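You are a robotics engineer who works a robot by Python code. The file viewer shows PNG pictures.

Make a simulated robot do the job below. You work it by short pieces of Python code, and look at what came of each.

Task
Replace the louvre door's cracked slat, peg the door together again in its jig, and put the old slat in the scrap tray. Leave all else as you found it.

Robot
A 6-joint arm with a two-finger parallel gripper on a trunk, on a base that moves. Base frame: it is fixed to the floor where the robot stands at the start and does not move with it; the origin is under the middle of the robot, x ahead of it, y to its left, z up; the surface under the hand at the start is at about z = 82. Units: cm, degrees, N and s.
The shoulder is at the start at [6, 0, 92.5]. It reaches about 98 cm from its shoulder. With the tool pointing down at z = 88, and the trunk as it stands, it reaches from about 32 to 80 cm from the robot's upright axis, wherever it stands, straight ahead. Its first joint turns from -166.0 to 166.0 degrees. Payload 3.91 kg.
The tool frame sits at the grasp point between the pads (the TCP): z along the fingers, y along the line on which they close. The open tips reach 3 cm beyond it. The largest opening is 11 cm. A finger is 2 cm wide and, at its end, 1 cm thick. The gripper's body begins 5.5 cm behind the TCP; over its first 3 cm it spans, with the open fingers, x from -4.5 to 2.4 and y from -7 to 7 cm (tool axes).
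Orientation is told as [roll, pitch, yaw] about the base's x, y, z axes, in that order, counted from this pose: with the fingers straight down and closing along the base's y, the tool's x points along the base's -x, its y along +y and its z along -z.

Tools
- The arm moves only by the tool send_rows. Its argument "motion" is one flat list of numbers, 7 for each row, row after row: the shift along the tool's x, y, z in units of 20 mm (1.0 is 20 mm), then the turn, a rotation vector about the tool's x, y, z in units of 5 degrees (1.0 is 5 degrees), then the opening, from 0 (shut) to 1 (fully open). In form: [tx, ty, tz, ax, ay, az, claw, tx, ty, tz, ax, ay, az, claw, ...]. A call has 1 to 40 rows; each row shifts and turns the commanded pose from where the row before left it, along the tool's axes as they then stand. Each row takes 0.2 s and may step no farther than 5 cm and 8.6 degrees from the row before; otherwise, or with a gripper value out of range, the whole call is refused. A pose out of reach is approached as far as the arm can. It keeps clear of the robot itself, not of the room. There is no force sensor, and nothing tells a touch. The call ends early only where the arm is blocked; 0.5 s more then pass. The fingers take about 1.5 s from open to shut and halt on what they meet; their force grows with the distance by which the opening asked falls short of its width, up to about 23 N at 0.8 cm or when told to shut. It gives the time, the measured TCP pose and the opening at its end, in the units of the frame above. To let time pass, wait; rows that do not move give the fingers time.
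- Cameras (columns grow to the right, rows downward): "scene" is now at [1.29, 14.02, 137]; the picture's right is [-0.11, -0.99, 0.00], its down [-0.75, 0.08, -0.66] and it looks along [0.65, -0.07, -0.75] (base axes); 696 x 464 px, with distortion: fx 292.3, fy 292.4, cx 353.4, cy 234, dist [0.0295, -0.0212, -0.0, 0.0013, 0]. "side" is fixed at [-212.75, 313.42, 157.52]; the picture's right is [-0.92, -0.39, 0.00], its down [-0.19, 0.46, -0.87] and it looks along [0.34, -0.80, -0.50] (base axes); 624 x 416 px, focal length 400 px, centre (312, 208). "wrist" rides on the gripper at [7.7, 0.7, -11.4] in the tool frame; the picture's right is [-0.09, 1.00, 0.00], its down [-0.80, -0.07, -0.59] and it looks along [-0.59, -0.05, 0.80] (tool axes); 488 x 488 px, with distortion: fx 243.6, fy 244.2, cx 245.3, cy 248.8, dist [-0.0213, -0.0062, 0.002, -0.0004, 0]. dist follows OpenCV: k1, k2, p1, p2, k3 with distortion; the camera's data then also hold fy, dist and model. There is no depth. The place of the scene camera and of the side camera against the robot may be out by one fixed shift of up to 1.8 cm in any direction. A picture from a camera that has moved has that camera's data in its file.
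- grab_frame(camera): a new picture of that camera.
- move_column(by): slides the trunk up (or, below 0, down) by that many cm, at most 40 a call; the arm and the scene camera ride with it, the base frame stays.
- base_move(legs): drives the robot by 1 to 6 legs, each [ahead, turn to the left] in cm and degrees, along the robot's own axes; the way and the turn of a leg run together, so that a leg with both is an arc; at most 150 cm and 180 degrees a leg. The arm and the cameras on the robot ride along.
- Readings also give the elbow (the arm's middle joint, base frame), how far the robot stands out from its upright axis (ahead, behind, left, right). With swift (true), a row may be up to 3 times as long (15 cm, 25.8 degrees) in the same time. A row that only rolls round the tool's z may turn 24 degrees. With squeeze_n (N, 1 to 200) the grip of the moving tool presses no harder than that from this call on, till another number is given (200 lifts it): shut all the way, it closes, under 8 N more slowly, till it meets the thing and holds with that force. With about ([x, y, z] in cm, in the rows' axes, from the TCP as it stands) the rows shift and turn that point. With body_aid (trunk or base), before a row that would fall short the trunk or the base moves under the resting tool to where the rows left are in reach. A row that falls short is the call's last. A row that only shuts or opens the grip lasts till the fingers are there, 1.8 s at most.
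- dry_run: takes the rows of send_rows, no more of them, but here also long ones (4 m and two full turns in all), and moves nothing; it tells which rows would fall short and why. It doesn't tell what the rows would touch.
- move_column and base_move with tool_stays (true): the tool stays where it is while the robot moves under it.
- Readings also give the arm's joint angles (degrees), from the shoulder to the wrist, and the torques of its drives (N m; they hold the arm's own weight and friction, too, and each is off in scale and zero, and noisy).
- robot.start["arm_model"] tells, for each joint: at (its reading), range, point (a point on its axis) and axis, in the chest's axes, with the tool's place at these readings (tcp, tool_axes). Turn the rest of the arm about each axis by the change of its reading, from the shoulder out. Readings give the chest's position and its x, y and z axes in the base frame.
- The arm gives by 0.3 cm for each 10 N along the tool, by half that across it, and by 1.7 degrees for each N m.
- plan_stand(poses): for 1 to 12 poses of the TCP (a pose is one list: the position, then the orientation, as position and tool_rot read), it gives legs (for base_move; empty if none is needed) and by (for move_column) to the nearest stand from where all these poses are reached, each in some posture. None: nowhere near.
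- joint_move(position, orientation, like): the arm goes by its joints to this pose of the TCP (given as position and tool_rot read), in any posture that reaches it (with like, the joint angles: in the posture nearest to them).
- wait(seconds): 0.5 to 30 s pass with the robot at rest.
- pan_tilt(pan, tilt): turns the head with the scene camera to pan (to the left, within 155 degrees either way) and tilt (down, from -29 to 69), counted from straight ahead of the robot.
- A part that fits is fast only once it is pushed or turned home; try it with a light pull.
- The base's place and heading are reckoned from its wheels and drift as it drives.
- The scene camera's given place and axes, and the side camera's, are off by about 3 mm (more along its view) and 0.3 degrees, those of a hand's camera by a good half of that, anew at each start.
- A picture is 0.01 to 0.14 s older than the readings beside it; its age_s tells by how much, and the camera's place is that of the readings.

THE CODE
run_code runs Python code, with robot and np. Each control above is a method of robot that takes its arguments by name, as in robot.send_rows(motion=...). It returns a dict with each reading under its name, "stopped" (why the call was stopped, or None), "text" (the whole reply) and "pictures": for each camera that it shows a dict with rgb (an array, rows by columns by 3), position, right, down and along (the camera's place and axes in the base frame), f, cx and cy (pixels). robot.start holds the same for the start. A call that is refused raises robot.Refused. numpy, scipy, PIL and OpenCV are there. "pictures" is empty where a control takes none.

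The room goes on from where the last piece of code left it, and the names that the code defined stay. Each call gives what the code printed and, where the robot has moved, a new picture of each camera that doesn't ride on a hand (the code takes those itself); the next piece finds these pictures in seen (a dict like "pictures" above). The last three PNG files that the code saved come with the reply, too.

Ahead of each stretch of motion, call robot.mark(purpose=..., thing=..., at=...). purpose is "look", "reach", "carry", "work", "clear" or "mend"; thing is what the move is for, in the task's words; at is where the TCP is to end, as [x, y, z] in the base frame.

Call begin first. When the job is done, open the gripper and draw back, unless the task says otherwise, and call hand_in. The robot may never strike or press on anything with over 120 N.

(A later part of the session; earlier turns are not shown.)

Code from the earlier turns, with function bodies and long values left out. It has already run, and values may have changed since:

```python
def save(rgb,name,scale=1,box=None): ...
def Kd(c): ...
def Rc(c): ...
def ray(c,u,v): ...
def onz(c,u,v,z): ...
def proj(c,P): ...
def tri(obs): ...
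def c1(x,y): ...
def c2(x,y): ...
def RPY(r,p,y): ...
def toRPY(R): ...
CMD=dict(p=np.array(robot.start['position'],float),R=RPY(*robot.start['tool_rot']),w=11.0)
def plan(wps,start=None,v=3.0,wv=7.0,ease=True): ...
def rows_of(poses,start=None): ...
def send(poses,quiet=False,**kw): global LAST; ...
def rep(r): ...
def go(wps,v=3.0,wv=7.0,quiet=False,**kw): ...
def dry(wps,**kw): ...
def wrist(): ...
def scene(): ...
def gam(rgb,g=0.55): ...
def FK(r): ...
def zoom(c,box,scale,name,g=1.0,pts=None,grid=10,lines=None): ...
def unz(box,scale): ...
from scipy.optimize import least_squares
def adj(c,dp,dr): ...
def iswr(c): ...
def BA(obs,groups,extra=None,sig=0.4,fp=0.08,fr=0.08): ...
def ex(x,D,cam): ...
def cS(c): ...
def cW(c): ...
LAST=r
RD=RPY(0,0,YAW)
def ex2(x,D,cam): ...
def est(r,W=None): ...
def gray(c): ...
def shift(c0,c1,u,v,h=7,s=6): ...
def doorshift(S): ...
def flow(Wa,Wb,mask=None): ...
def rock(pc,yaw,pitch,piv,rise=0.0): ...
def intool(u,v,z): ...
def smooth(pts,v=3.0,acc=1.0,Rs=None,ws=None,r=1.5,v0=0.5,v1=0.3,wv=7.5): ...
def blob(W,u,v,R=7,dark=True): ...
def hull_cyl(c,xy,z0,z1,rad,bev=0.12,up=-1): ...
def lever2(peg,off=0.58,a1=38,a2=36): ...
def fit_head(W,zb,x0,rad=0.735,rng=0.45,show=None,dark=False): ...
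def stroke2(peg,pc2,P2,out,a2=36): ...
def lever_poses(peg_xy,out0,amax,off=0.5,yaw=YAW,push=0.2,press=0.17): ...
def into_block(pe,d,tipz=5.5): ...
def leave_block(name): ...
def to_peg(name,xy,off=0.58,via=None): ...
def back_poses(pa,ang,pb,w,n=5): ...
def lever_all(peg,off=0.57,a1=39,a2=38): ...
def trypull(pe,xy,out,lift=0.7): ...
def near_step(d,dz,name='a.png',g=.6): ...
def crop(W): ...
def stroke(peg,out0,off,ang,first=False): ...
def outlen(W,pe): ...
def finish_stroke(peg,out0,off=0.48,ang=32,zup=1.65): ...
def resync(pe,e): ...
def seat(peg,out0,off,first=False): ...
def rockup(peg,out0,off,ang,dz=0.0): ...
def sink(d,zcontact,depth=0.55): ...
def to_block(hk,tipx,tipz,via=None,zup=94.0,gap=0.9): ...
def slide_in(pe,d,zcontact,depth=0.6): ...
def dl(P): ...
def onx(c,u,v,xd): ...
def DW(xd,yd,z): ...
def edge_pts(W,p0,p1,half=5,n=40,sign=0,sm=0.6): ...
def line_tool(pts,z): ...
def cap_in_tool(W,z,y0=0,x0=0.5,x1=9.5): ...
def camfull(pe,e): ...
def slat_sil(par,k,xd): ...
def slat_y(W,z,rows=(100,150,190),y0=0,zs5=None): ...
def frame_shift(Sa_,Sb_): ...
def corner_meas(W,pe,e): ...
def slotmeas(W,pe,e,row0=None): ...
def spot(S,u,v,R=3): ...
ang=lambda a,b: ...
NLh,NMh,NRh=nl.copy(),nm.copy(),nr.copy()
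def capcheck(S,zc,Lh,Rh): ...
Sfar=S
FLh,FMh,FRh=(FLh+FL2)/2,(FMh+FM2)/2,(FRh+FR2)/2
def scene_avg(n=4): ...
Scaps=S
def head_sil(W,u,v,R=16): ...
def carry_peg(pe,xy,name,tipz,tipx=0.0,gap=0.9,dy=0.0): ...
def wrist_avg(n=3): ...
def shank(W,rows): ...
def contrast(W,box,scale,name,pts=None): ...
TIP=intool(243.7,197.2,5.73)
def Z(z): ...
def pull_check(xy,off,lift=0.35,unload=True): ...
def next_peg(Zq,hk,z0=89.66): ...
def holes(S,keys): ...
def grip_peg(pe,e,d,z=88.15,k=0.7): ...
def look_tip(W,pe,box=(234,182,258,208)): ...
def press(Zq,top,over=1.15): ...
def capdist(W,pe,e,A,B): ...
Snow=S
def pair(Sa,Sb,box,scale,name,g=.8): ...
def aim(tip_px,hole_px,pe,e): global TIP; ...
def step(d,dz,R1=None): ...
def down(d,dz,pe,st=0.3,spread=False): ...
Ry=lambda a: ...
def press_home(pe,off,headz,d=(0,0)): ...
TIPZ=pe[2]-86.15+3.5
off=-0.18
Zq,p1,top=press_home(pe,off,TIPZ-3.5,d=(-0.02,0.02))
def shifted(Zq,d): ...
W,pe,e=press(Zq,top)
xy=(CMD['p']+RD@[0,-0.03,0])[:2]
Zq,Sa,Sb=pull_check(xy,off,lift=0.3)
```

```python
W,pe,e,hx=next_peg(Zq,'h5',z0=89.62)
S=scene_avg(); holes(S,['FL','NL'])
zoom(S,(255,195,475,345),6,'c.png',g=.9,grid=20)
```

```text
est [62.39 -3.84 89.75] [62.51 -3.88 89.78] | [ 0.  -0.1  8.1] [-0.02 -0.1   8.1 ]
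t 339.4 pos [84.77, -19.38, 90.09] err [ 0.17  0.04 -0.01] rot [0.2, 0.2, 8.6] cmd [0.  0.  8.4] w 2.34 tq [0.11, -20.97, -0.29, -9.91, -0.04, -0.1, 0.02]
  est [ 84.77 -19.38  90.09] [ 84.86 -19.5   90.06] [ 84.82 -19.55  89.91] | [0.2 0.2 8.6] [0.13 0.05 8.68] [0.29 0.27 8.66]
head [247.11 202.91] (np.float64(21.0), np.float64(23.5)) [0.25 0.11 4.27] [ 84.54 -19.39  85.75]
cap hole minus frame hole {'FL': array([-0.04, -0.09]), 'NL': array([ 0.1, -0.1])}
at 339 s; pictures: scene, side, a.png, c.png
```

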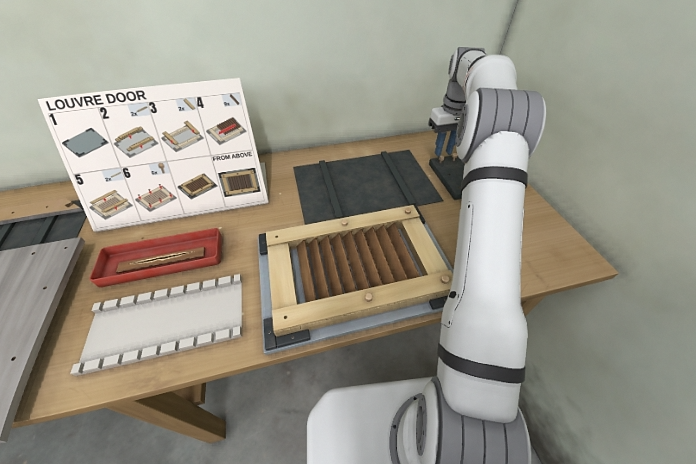

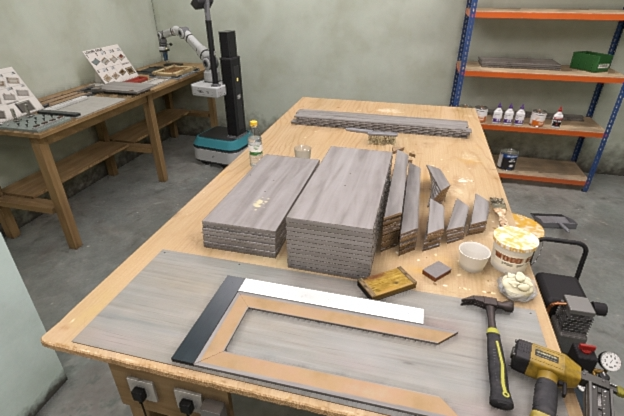

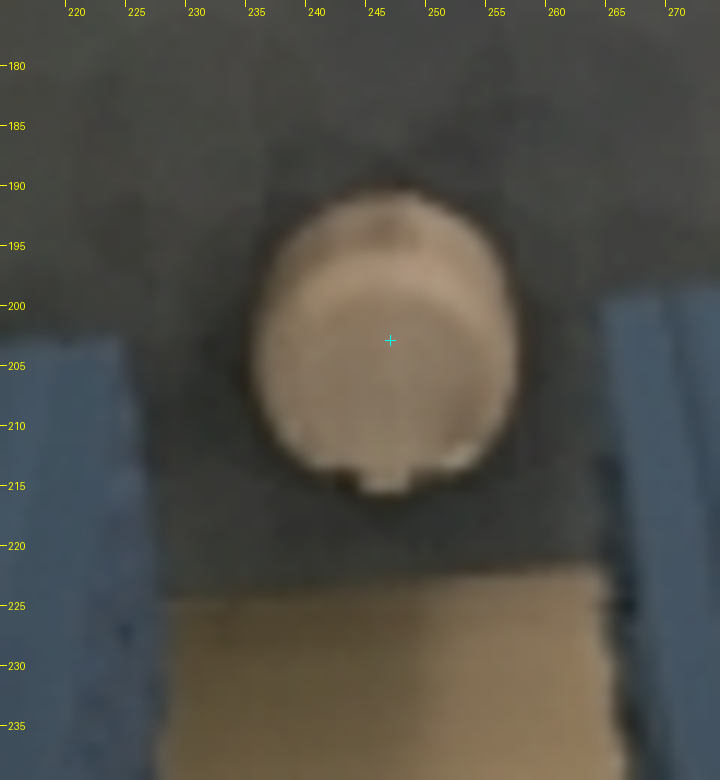

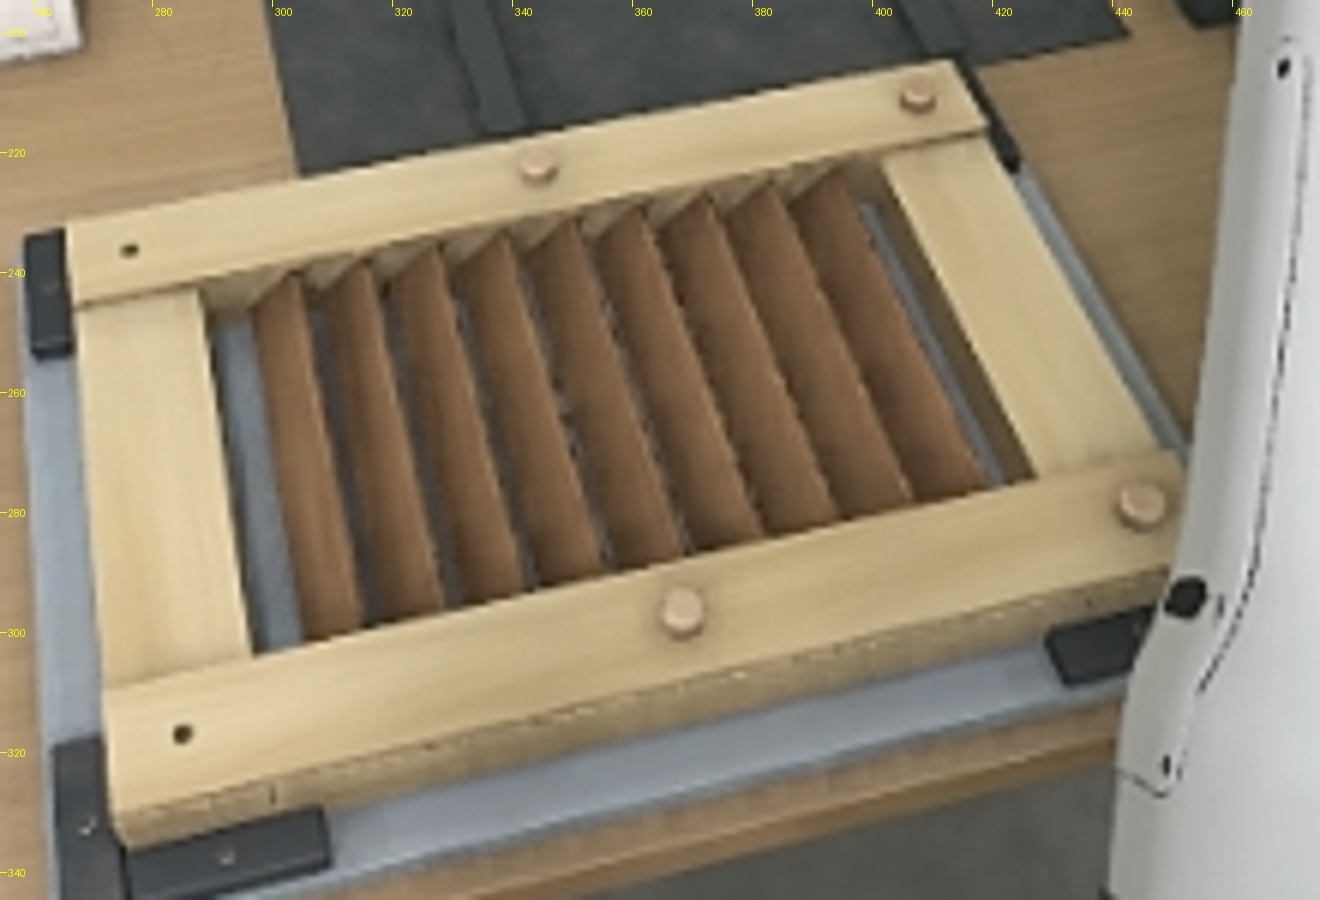

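```python
def rail_y(S):
    c=cS(S); out=[]
    for yd,sg in ((13.4,0),(18.2,0)):
        a,b=proj(c,[DW(6.5,yd,85.92),DW(-6,yd,85.92)])
        p=edge_pts(S,a,b,half=2.5,n=50,sm=.5); P=np.array([dl(onz(c,*k,85.92)) for k in p])
        k=least_squares(lambda a:P[:,1]-a[0]-a[1]*P[:,0],[yd,0],loss='cauchy',f_scale=.05).x
        out.append((k[0]+k[1]*10.1,k[0]-k[1]*10.1))
    return np.array(out).round(2)
for n,s_ in (('Sfar',Sfar),('Scaps',Scaps),('Snow',Snow),('now',S)): print(n,rail_y(s_).tolist())
W,pe,e=grip_peg(pe,e,(0.2,0.1))
TIPZ=pe[2]-86.15+3.5; print(TIPZ)
```

```text
Sfar [[13.34, 13.5], [17.96, 18.12]]
Scaps [[13.34, 13.5], [17.96, 18.13]]
Snow [[13.34, 13.47], [17.97, 18.08]]
now [[13.34, 13.46], [17.97, 18.07]]
  est [ 84.54 -19.53  88.15] [ 84.63 -19.39  88.07] [ 84.53 -19.53  88.16] | [ 0.1 -0.1  8.6] [ 0.09 -0.27  8.74] [ 0.19 -0.09  8.62]
head before shutting [246.63 219.99] [-0.02  0.05  2.38]
t 341.5 pos [84.5, -19.53, 88.2] err [ 0.05 -0.16 -0.03] rot [0.1, -0.2, 8.6] cmd [0.  0.  8.4] w 1.39 tq [0.2, -20.23, -0.3, -10.12, -0.12, 0.02, 0.1]
  est [ 84.5  -19.53  88.2 ] [ 84.55 -19.37  88.17] [ 84.49 -19.52  88.21] | [ 0.1 -0.2  8.6] [ 0.09 -0.27  8.74] [ 0.19 -0.11  8.61]
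5.545065648365693
at 342 s; pictures: scene, side, a.png, b.png
```

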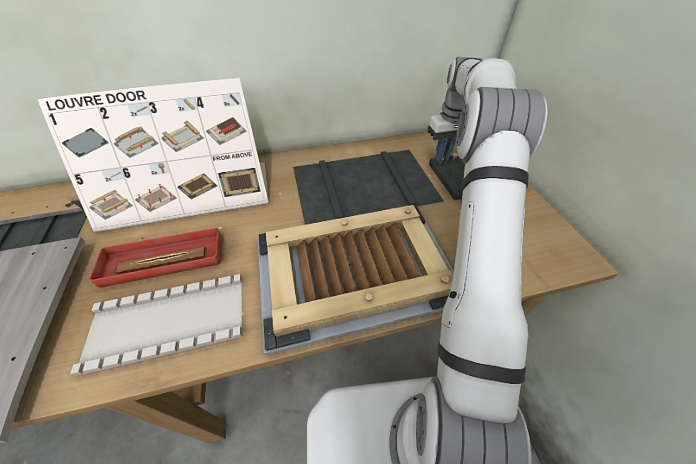

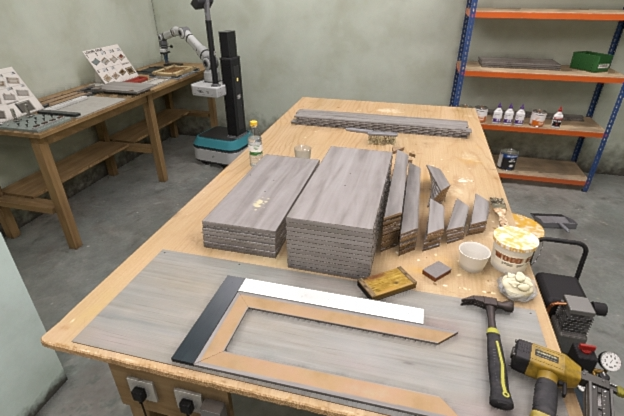

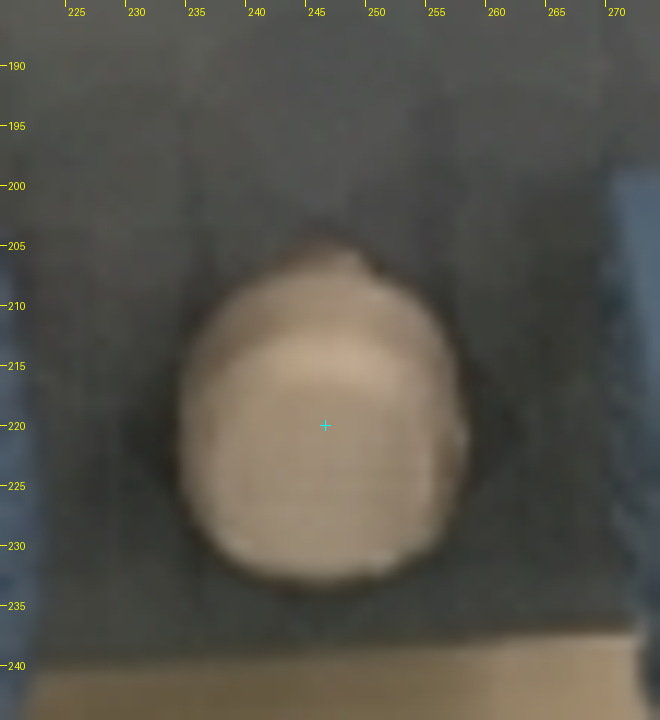

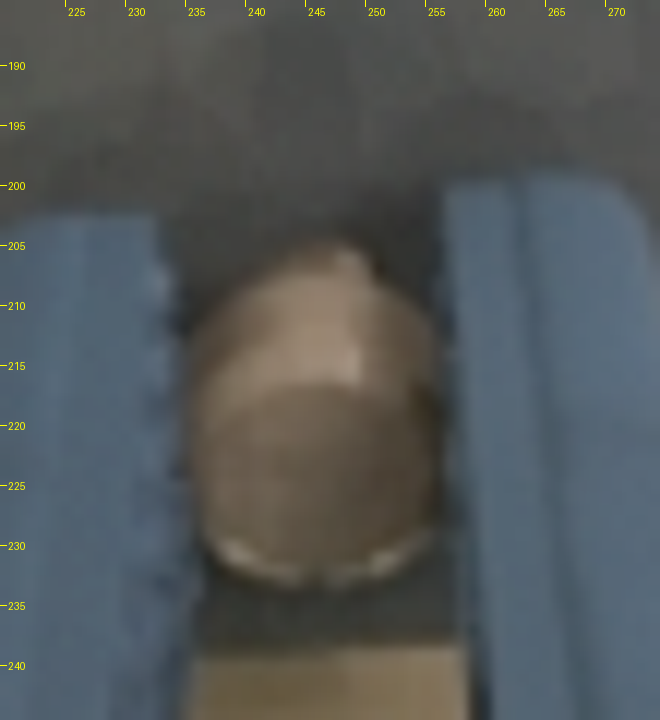

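```python
print(FLh)
resync(pe,e)
W,pe,e=carry_peg(pe,(58.03,27.17),'peg',TIPZ,tipx=-0.15,gap=1.0)
W=wrist_avg(); look_tip(W,pe,(234,184,258,210))
```

```text
[58.12 27.36 85.92]
t 346.0 pos [57.95, 27.19, 92.83] err [ 0.07  0.04 -0.22] rot [-0.1, 0.1, 8.5] cmd [0.  0.  8.4] w 1.39 tq [0.37, -13.13, -0.32, -9.05, 0.08, -0.12, 0.02]
  est [57.95 27.19 92.83] [57.87 27.18 92.77] [58.   27.13 92.84] | [-0.1  0.1  8.5] [-0.16  0.14  8.45] [-0.02  0.12  8.35]
gap 0.77
at 346 s; pictures: scene, side, a.png
```

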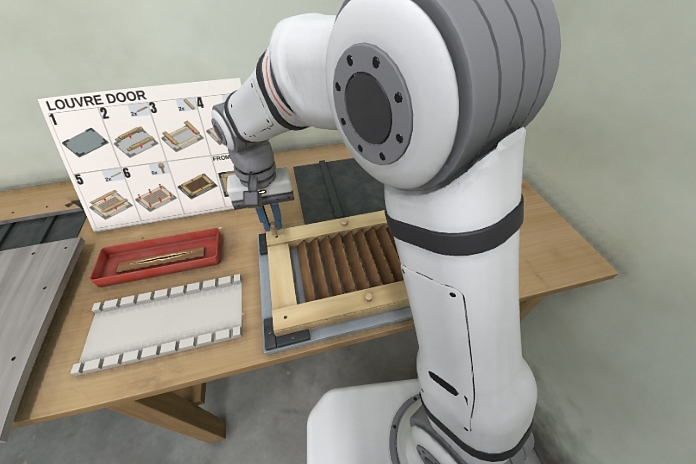

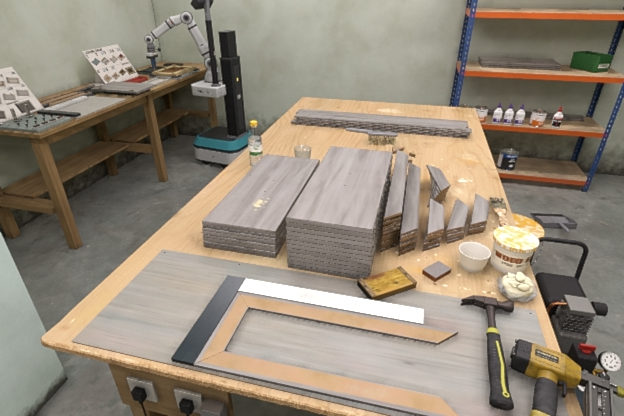

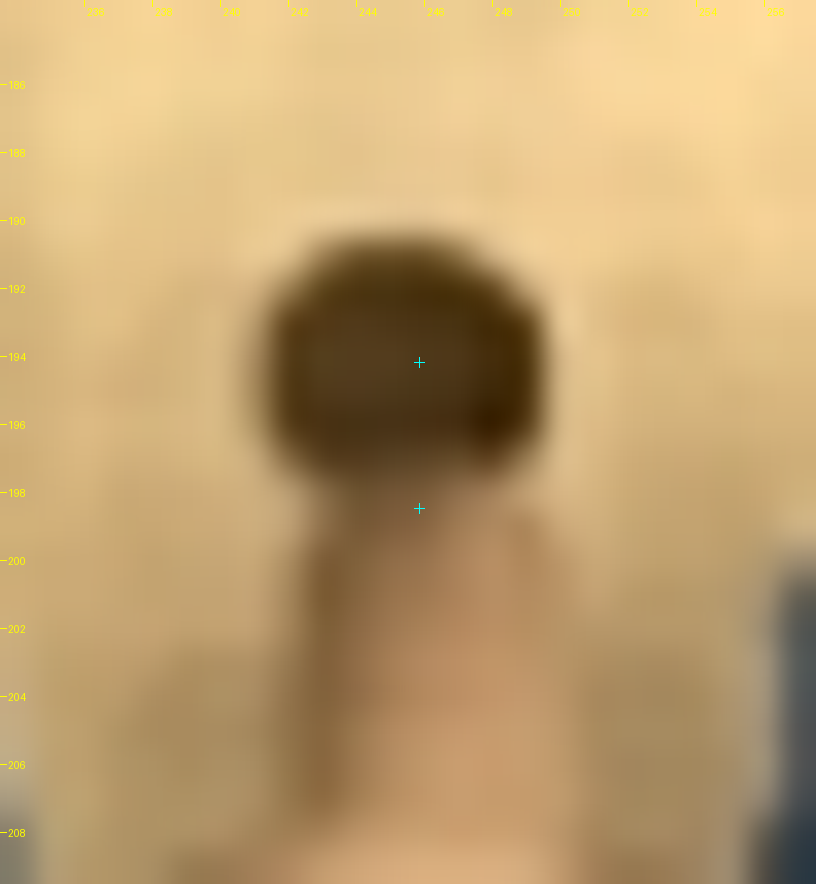

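```python
d=aim((246.3,200.8),(245.3,194.7),pe,e)
W,pe,e=step((d+[-0.02,0.035])*0.7,0.5)
```

```text
tip [-0.19  0.02  5.55] hole [57.97 27.12 86.5 ] d [ 0.15 -0.06] gap 0.77
t 346.7 pos [57.78, 27.27, 92.27] err [-0.01  0.16 -0.28] rot [-0.1, 0.1, 8.5] cmd [0.  0.  8.4] w 1.39 tq [-0.03, -12.94, -0.34, -8.93, -0.05, -0.08, 0.1]
  est [57.78 27.27 92.27] [57.85 27.17 92.3 ] [57.84 27.24 92.21] | [-0.1  0.1  8.5] [-0.11  0.05  8.45] [-0.08  0.16  8.37]
gap 0.21
under the tip [246.3  199.57]
at 347 s; pictures: scene, side, a.png
```

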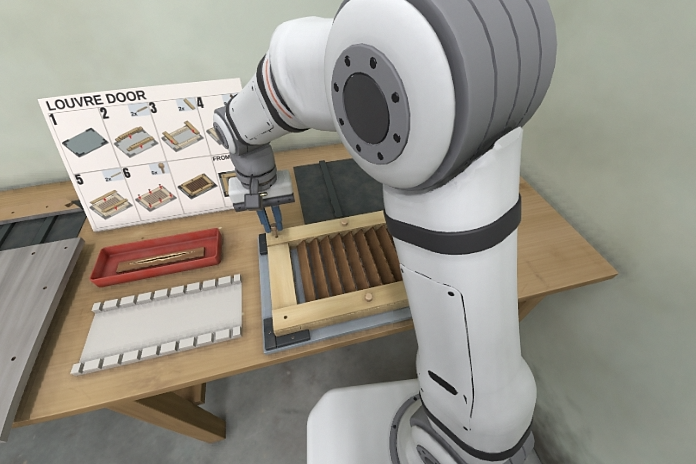

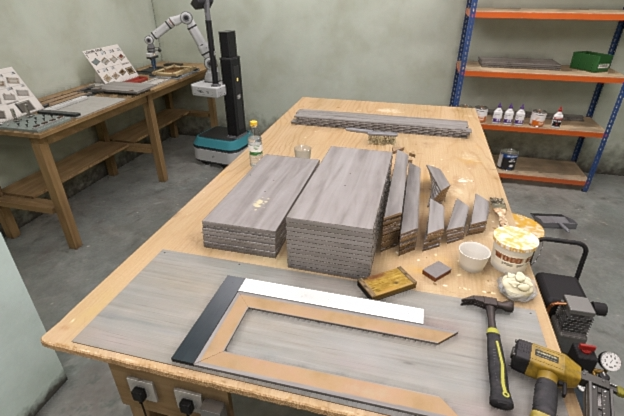

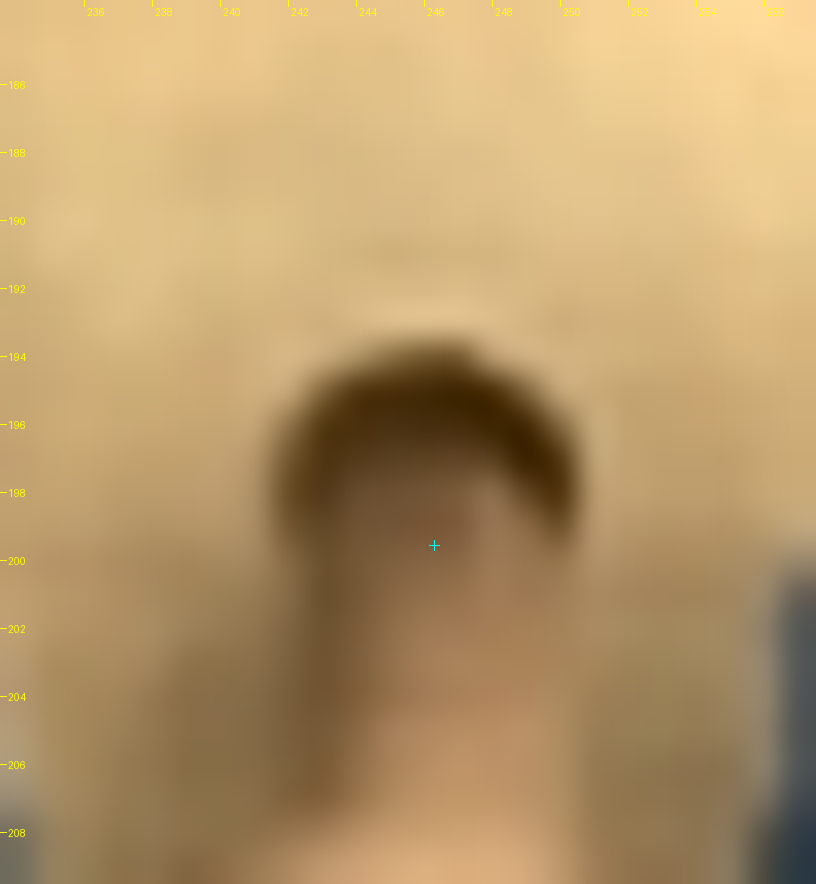

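```python
def path_in(seq,pe):
    q=CMD['p'].copy(); R=CMD['R']
    r=send([(q+RD@[a,b,z],R,0) for a,b,z in seq]); W=wrist_avg(); p2,e2=est(r,W); print('sank',round(pe[2]-p2[2],2),'of',seq[-1][2],'depth',round(86.5-(p2+RPY(*e2)@TIP)[2],2))
    contrast(W,(228,184,264,236),16,'a.png'); return W,p2,e2
W,pe,e=path_in(((.07,0,.06),(.07,0,.28),(.07,.01,.52),(.06,.04,.75),(.05,.04,1.0),(.04,.04,1.25)),pe)
```

```text
t 348.2 pos [57.78, 27.22, 91.34] err [0.03 0.07 0.04] rot [0.0, -0.2, 8.4] cmd [0.  0.  8.4] w 1.39 tq [-0.24, -12.13, -0.37, -6.95, -0.02, 0.23, 0.11]
  est [57.78 27.22 91.34] [57.79 27.13 91.17] [57.81 27.1  91.21] | [ 0.  -0.2  8.4] [-0.03 -0.13  8.46] [ 0.15 -0.1   8.32]
sank 1.02 of 1.25 depth 0.8
at 348 s; pictures: scene, side, a.png
```

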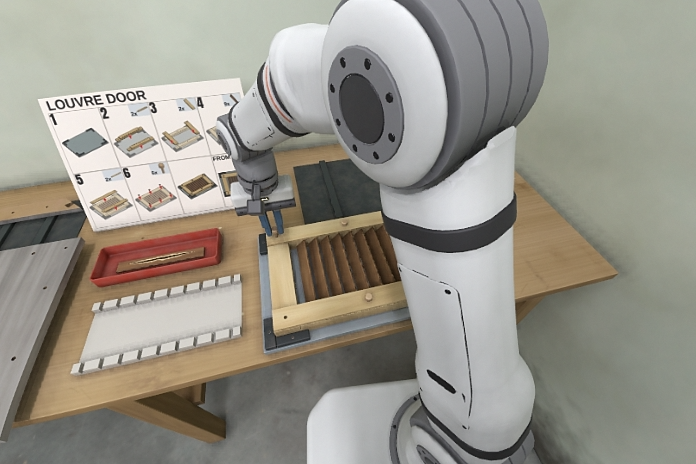

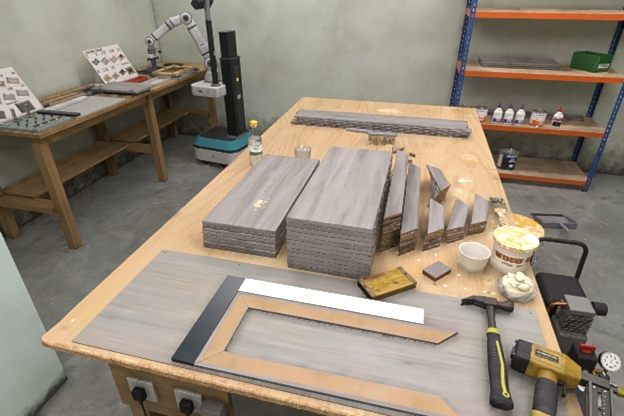

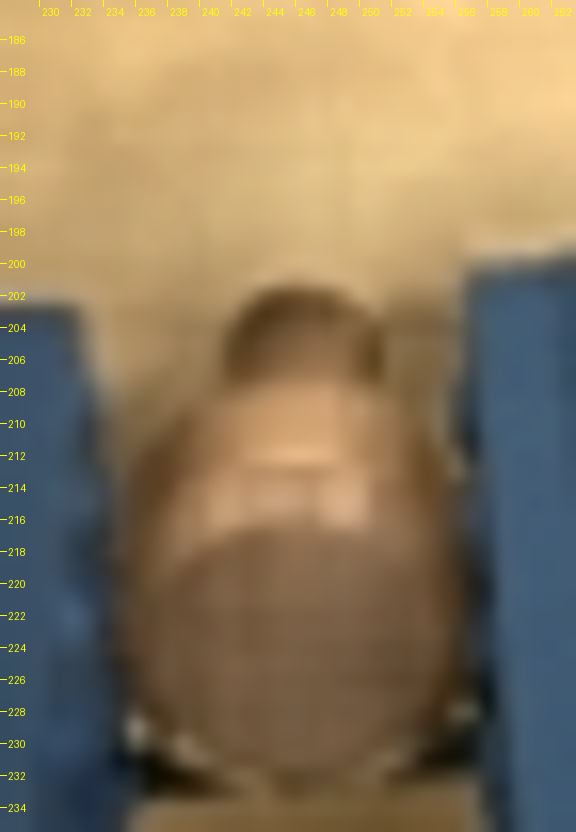

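```python
W,pe,e=path_in(((-.02,.05,.1),(-.04,.06,.35)),pe)
```

```text
t 349.0 pos [57.81, 27.23, 90.77] err [ 0.03  0.02 -0.18] rot [0.0, 0.0, 8.3] cmd [0.  0.  8.4] w 1.39 tq [0.15, -11.48, -0.29, -7.65, 0.03, 0.06, 0.06]
  est [57.81 27.23 90.77] [57.84 27.17 90.9 ] [57.87 27.09 90.83] | [0.  0.  8.3] [-0.07 -0.04  8.46] [-0.01  0.05  8.35]
sank 0.4 of 0.35 depth 1.21
at 349 s; pictures: scene, side, a.png
```

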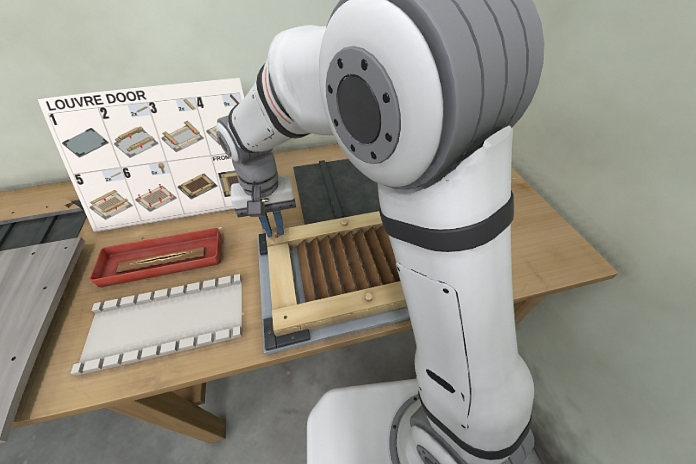

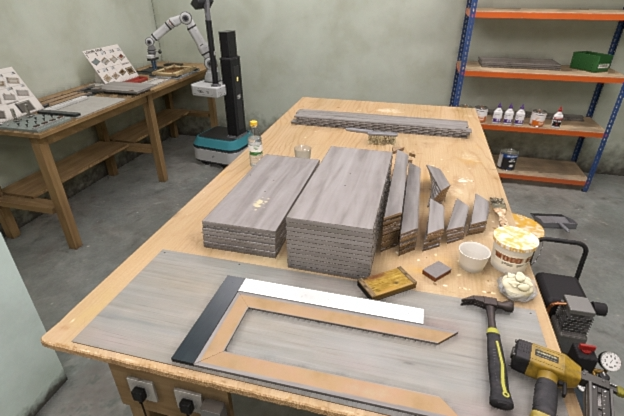

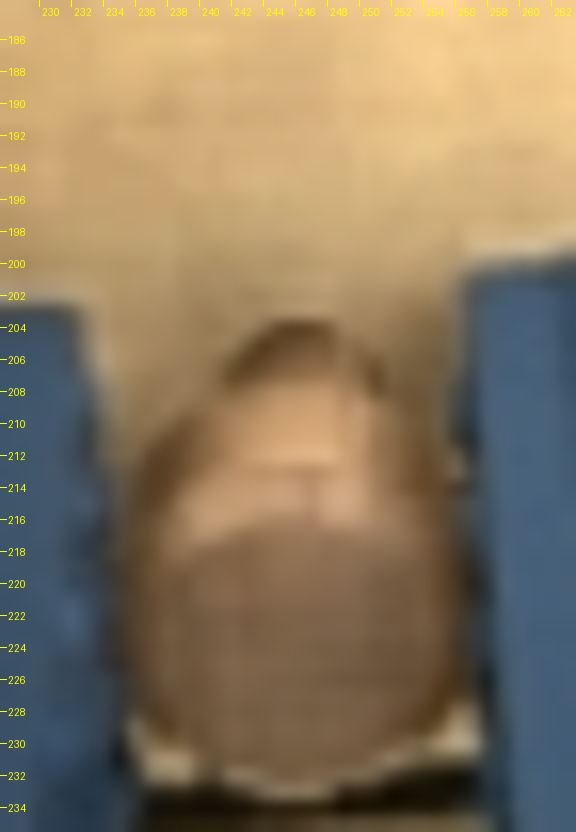

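```python
W,pe,e=down((-0.03,0.0),0.45,pe,st=0.25,spread=True)
off=-0.24
Zq,p1,top=press_home(pe,off,TIPZ-3.5,d=(0.02,-0.04))
```

```text
t 349.7 pos [57.81, 27.16, 90.46] err [ 0.   -0.06 -0.04] rot [-0.1, 0.0, 8.3] cmd [0.  0.  8.4] w 1.39 tq [-0.69, -10.18, -0.34, -6.97, 0.35, -0.25, 0.07]
  est [57.81 27.16 90.46] [57.86 27.2  90.52] [57.84 27.22 90.52] | [-0.1  0.   8.3] [-0.26 -0.02  8.47] [-0.25  0.07  8.39]
sank 0.34 of 0.45  tip depth 1.55
  est [57.84 27.36 91.85] [57.79 27.26 91.94] [57.76 27.28 91.99] | [-0.2  0.1  8.4] [-0.31  0.06  8.46] [-0.09  0.07  8.33]
top 91.85475939241223 at 91.92712472994158
at 351 s; pictures: scene, side, a.png, b.png
```

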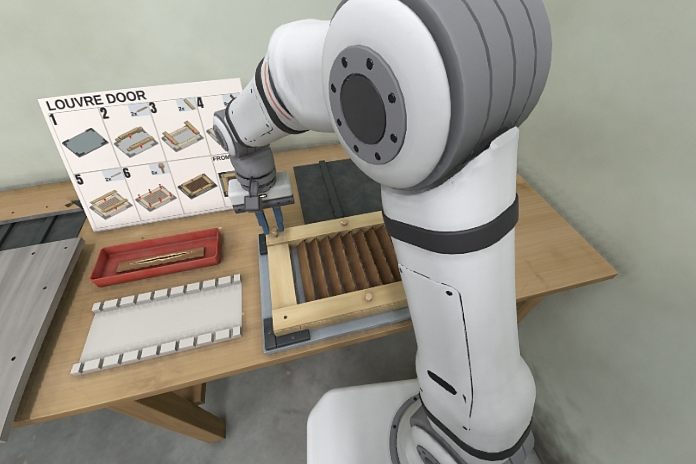

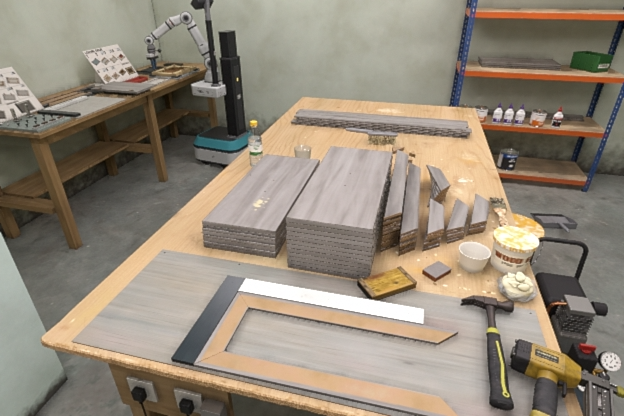

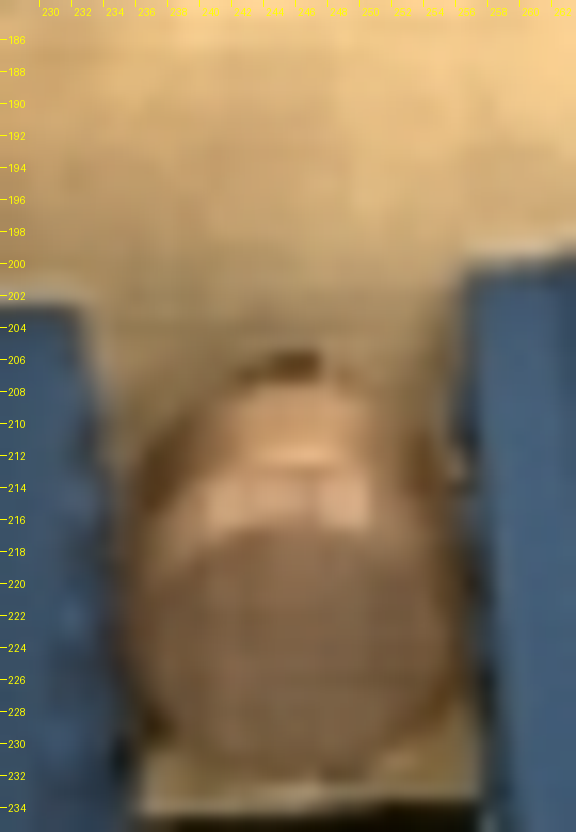

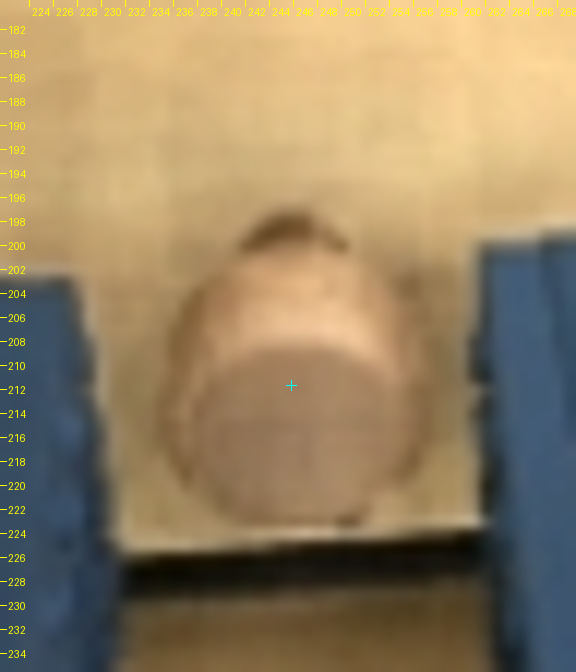

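```python
Zq=shifted(Zq,(-0.15,0.0))
W,pe,e=press(Zq,top)
```

```text
t 352.8 pos [58.11, 27.22, 90.32] err [0.17 0.02 0.93] rot [-0.3, -0.2, 8.4] cmd [0.  0.  8.4] w 0.0 tq [-0.48, -3.12, -0.41, -0.62, 0.88, -0.53, 0.05]
  est [58.11 27.22 90.32] [58.02 27.25 90.26] [58.1  27.18 90.36] | [-0.3 -0.2  8.4] [-0.36 -0.18  8.49] [-0.17 -0.25  8.25]
tips stop at 87.31 (home 87.3)
at 353 s; pictures: scene, side, a.png
```

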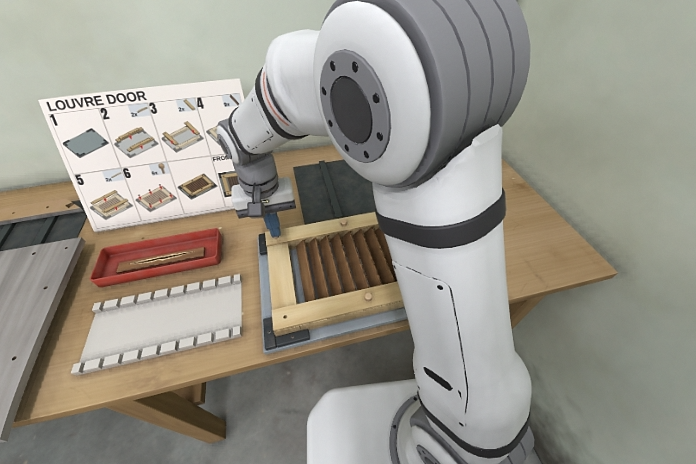

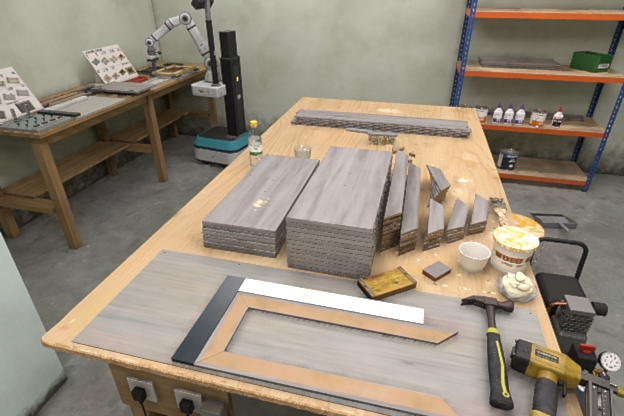

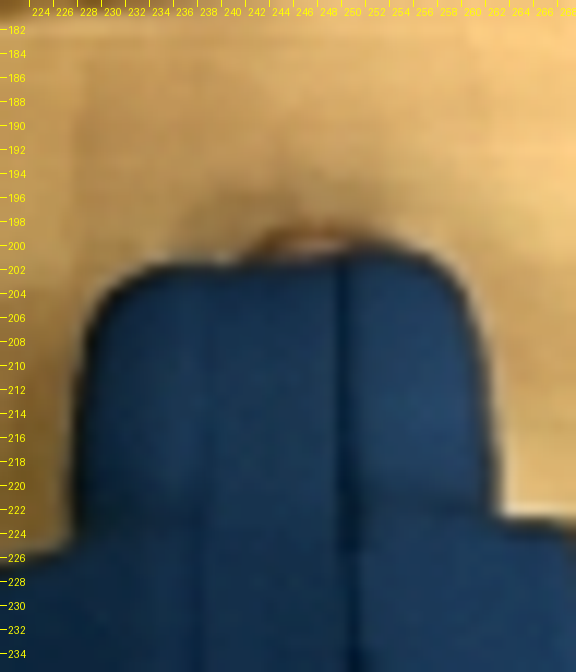

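```python
xy=(CMD['p']+RD@[0.02,0.05,0])[:2]; off=-0.2
Zq,Sa,Sb=pull_check(xy,off,lift=0.3)
for n,P in dict(NL=NLh,FM=FMh).items(): print(n,shift(Sa,Sb,*proj(cS(Sa),[*P[:2],86.5])[0],h=5,s=3))
```

```text
est [58.03 27.29 89.71] [58.12 27.38 89.67] [57.99 27.31 89.63] | [-0.2 -0.1  8.3] [-0.14 -0.08  8.42] [-0.02  0.05  8.41]
t 355.7 pos [58.03, 27.33, 89.78] err [ 0.12  0.09 -0.4 ] rot [-0.2, 0.0, 8.3] cmd [0.  0.  8.4] w 1.38 tq [0.41, -14.31, -0.32, -9.86, 0.22, -0.06, 0.03]
  est [58.03 27.33 89.78] [58.1  27.42 89.8 ] [58.11 27.3  89.72] | [-0.2  0.   8.3] [-0.07 -0.04  8.46] [0.07 0.16 8.33]
hand rose 0.1 torque change [ 1.5 -1.8  0.  -1.2 -0.3 -0.1 -0. ]
head in hand (array([0., 0.]), 1.0)  cap vs hand [array([ 0.  , -0.12]), array([ 0.12, -0.12])]
NL (array([0., 0.]), 1.0)
FM (array([0., 0.]), 0.92)
at 356 s; pictures: scene, side, a.png
```

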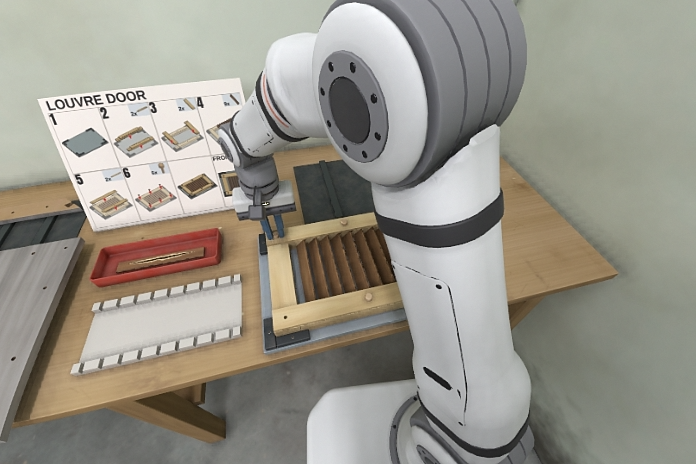

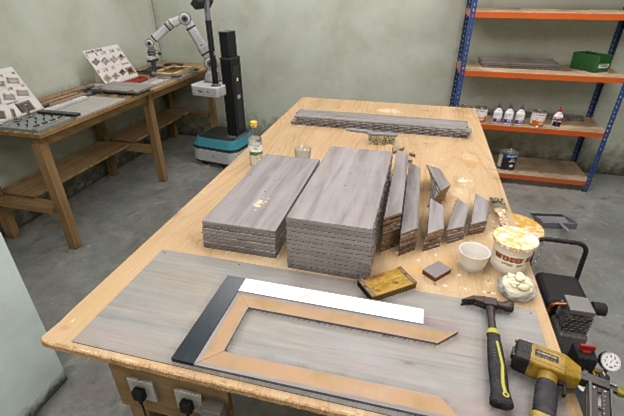

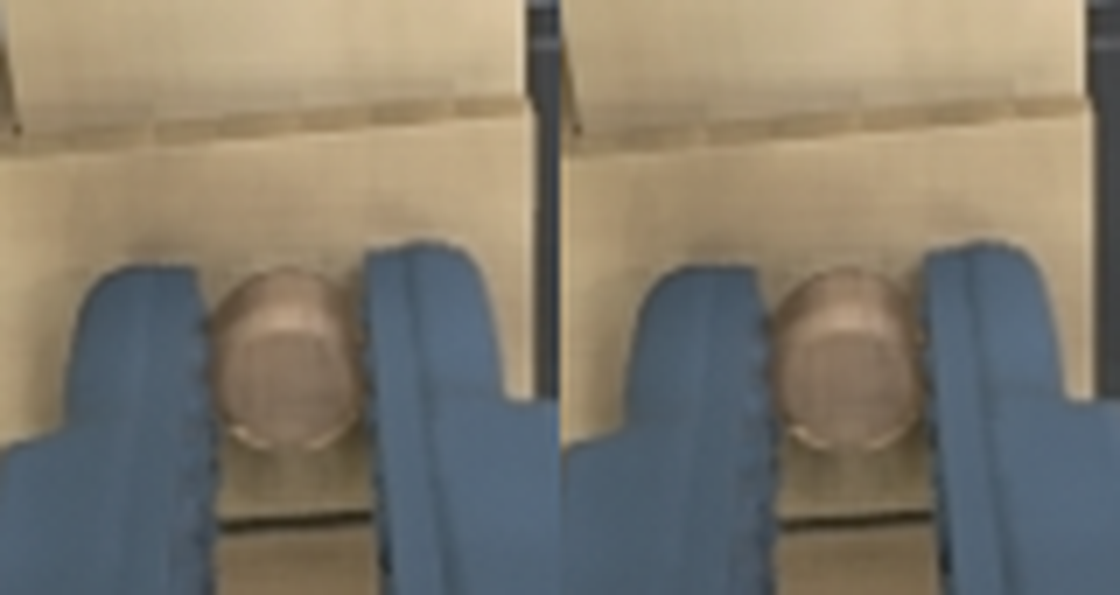

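```python
W,pe,e,hx=next_peg(Zq,'h6',z0=89.62)
S=scene_avg(); holes(S,['NL']); print(rail_y(S))
zoom(S,(255,195,475,345),6,'c.png',g=.9,grid=20)
```

```text
est [58.12 27.31 89.61] [58.14 27.46 89.64] | [-0.2  0.   8.3] [-0.07 -0.04  8.46]
t 360.5 pos [84.98, -23.93, 90.0] err [-0.27 -0.08 -0.1 ] rot [-0.1, 0.3, 8.4] cmd [0.  0.  8.4] w 2.35 tq [-0.04, -21.36, -0.25, -9.63, -0.09, -0.08, 0.1]
  est [ 84.98 -23.93  90.  ] [ 85.1  -23.86  90.07] [ 85.11 -23.96  90.01] | [-0.1  0.3  8.4] [-0.03  0.35  8.53] [0.06 0.36 8.33]
head [249.29 210.72] (np.float64(21.0), np.float64(24.0)) [-0.37  0.21  4.28] [ 85.38 -23.66  85.75]
cap hole minus frame hole {'NL': array([ 0.1 , -0.08])}
[[13.38 13.47]
 [17.99 18.1 ]]
at 360 s; pictures: scene, side, a.png, c.png
```

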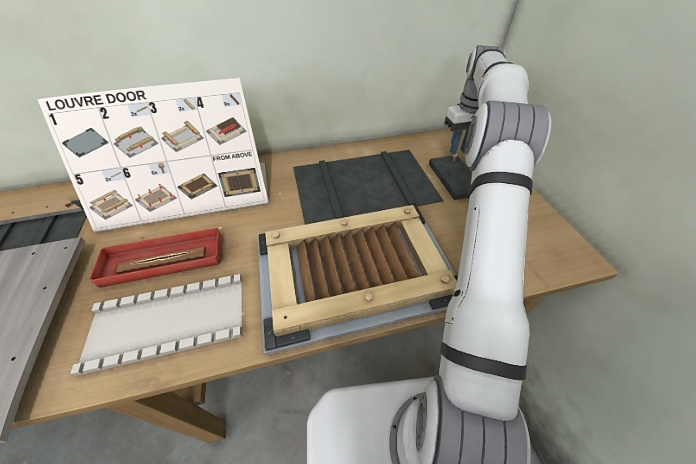

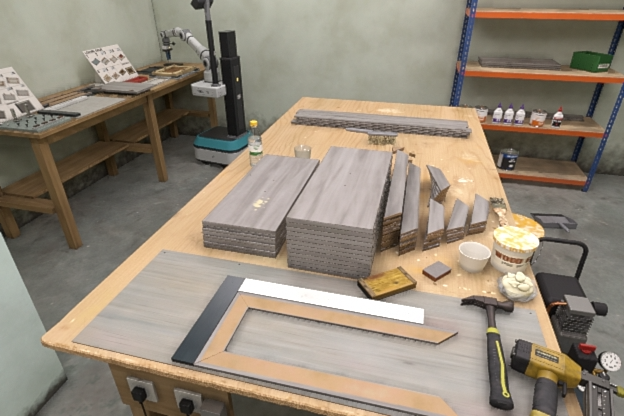

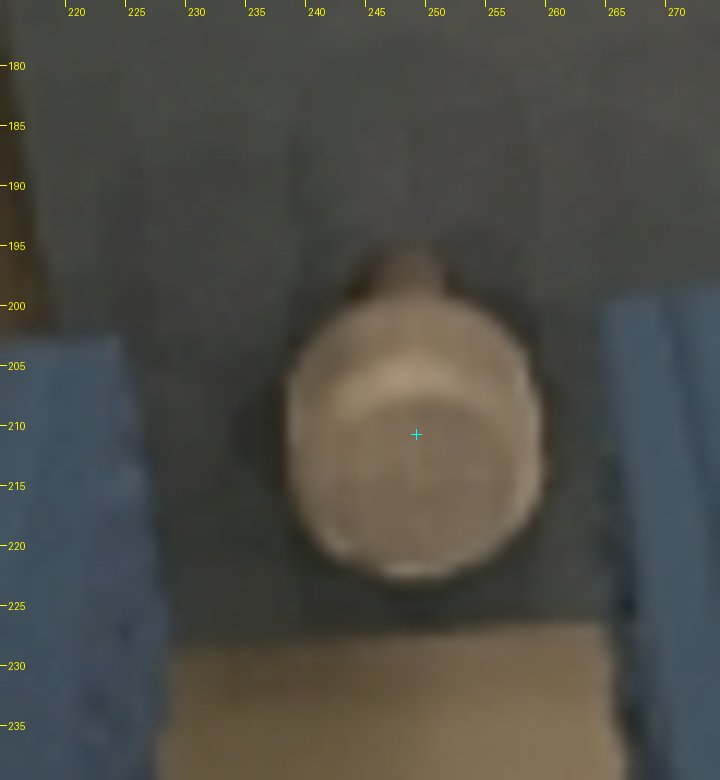

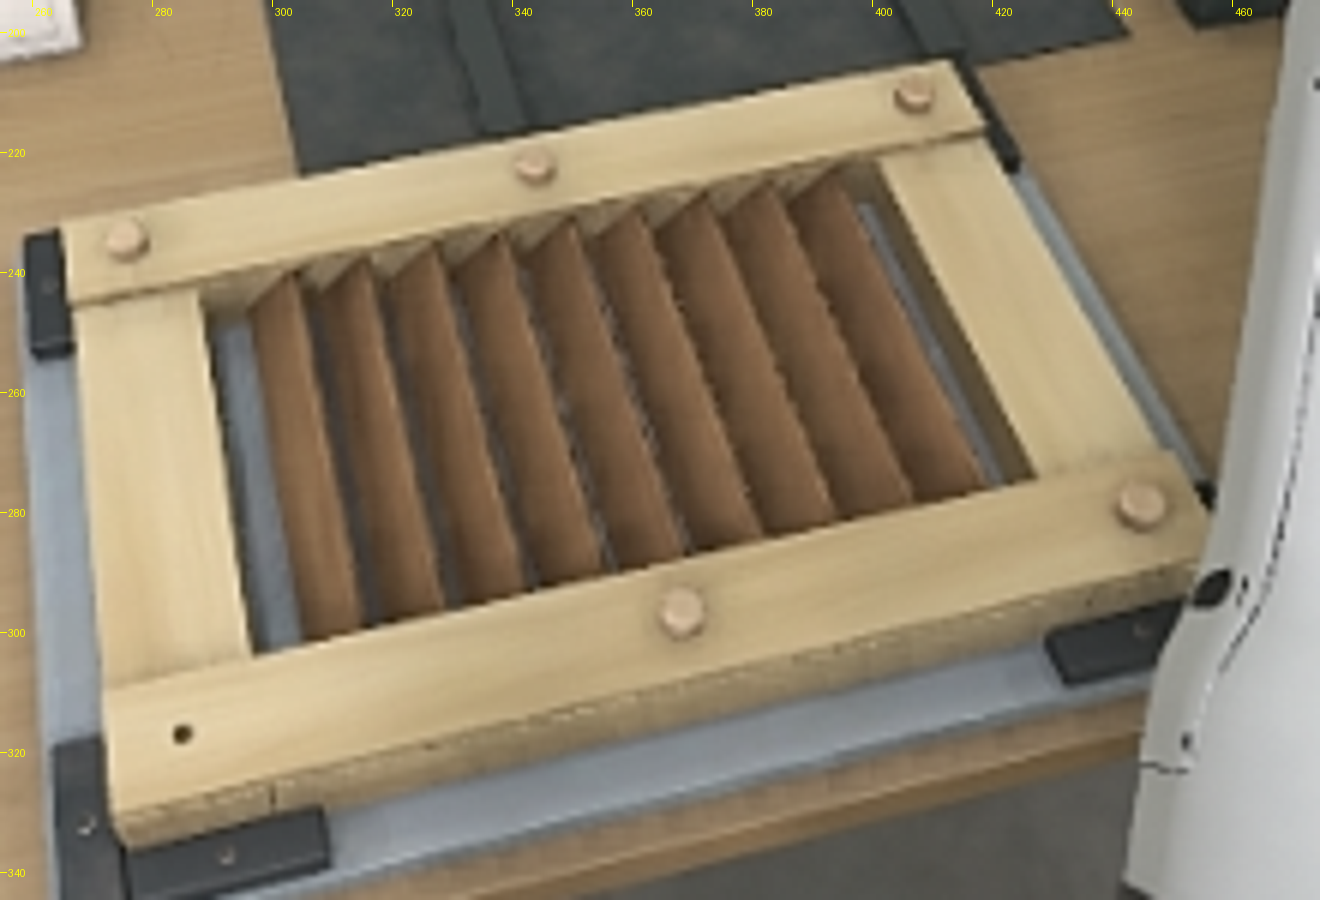

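```python
W,pe,e=grip_peg(pe,e,(-0.33,0.18))
TIPZ=pe[2]-86.15+3.5; print(TIPZ, NLh)
assert 1.2<LAST['width']<1.5
resync(pe,e)
W,pe,e=carry_peg(pe,(38.3,24.48),'peg',TIPZ,tipx=0.12,gap=1.0)
W=wrist_avg(); look_tip(W,pe,(234,182,258,208))
```

```text
est [ 85.12 -23.71  88.39] [ 85.31 -23.67  88.29] [ 85.27 -23.88  88.36] | [-0.1  0.3  8.4] [-0.03  0.35  8.44] [0.09 0.35 8.43]
head before shutting [246.15 220.26] [-0.17  0.    2.6 ]
t 362.4 pos [85.14, -23.71, 88.36] err [-0.32 -0.02  0.14] rot [-0.1, 0.3, 8.4] cmd [0.  0.  8.4] w 1.38 tq [0.25, -21.34, -0.28, -10.04, -0.04, -0.03, 0.06]
  est [ 85.14 -23.71  88.36] [ 85.35 -23.68  88.22] [ 85.28 -23.89  88.33] | [-0.1  0.3  8.4] [-0.03  0.35  8.44] [0.1  0.37 8.43]
5.6533830466355255 [38.2  24.56 85.92]
t 367.6 pos [38.22, 24.6, 92.72] err [-0.2   0.1  -0.43] rot [-0.2, -0.2, 8.3] cmd [0.  0.  8.4] w 1.38 tq [0.81, -5.76, -0.03, -8.48, -0.04, -0.07, 0.03]
  est [38.22 24.6  92.72] [38.31 24.54 92.74] [38.28 24.33 92.64] | [-0.2 -0.2  8.3] [-0.17 -0.17  8.38] [-0.16 -0.03  8.3 ]
gap 0.55
at 368 s; pictures: scene, side, b.png, a.png
```

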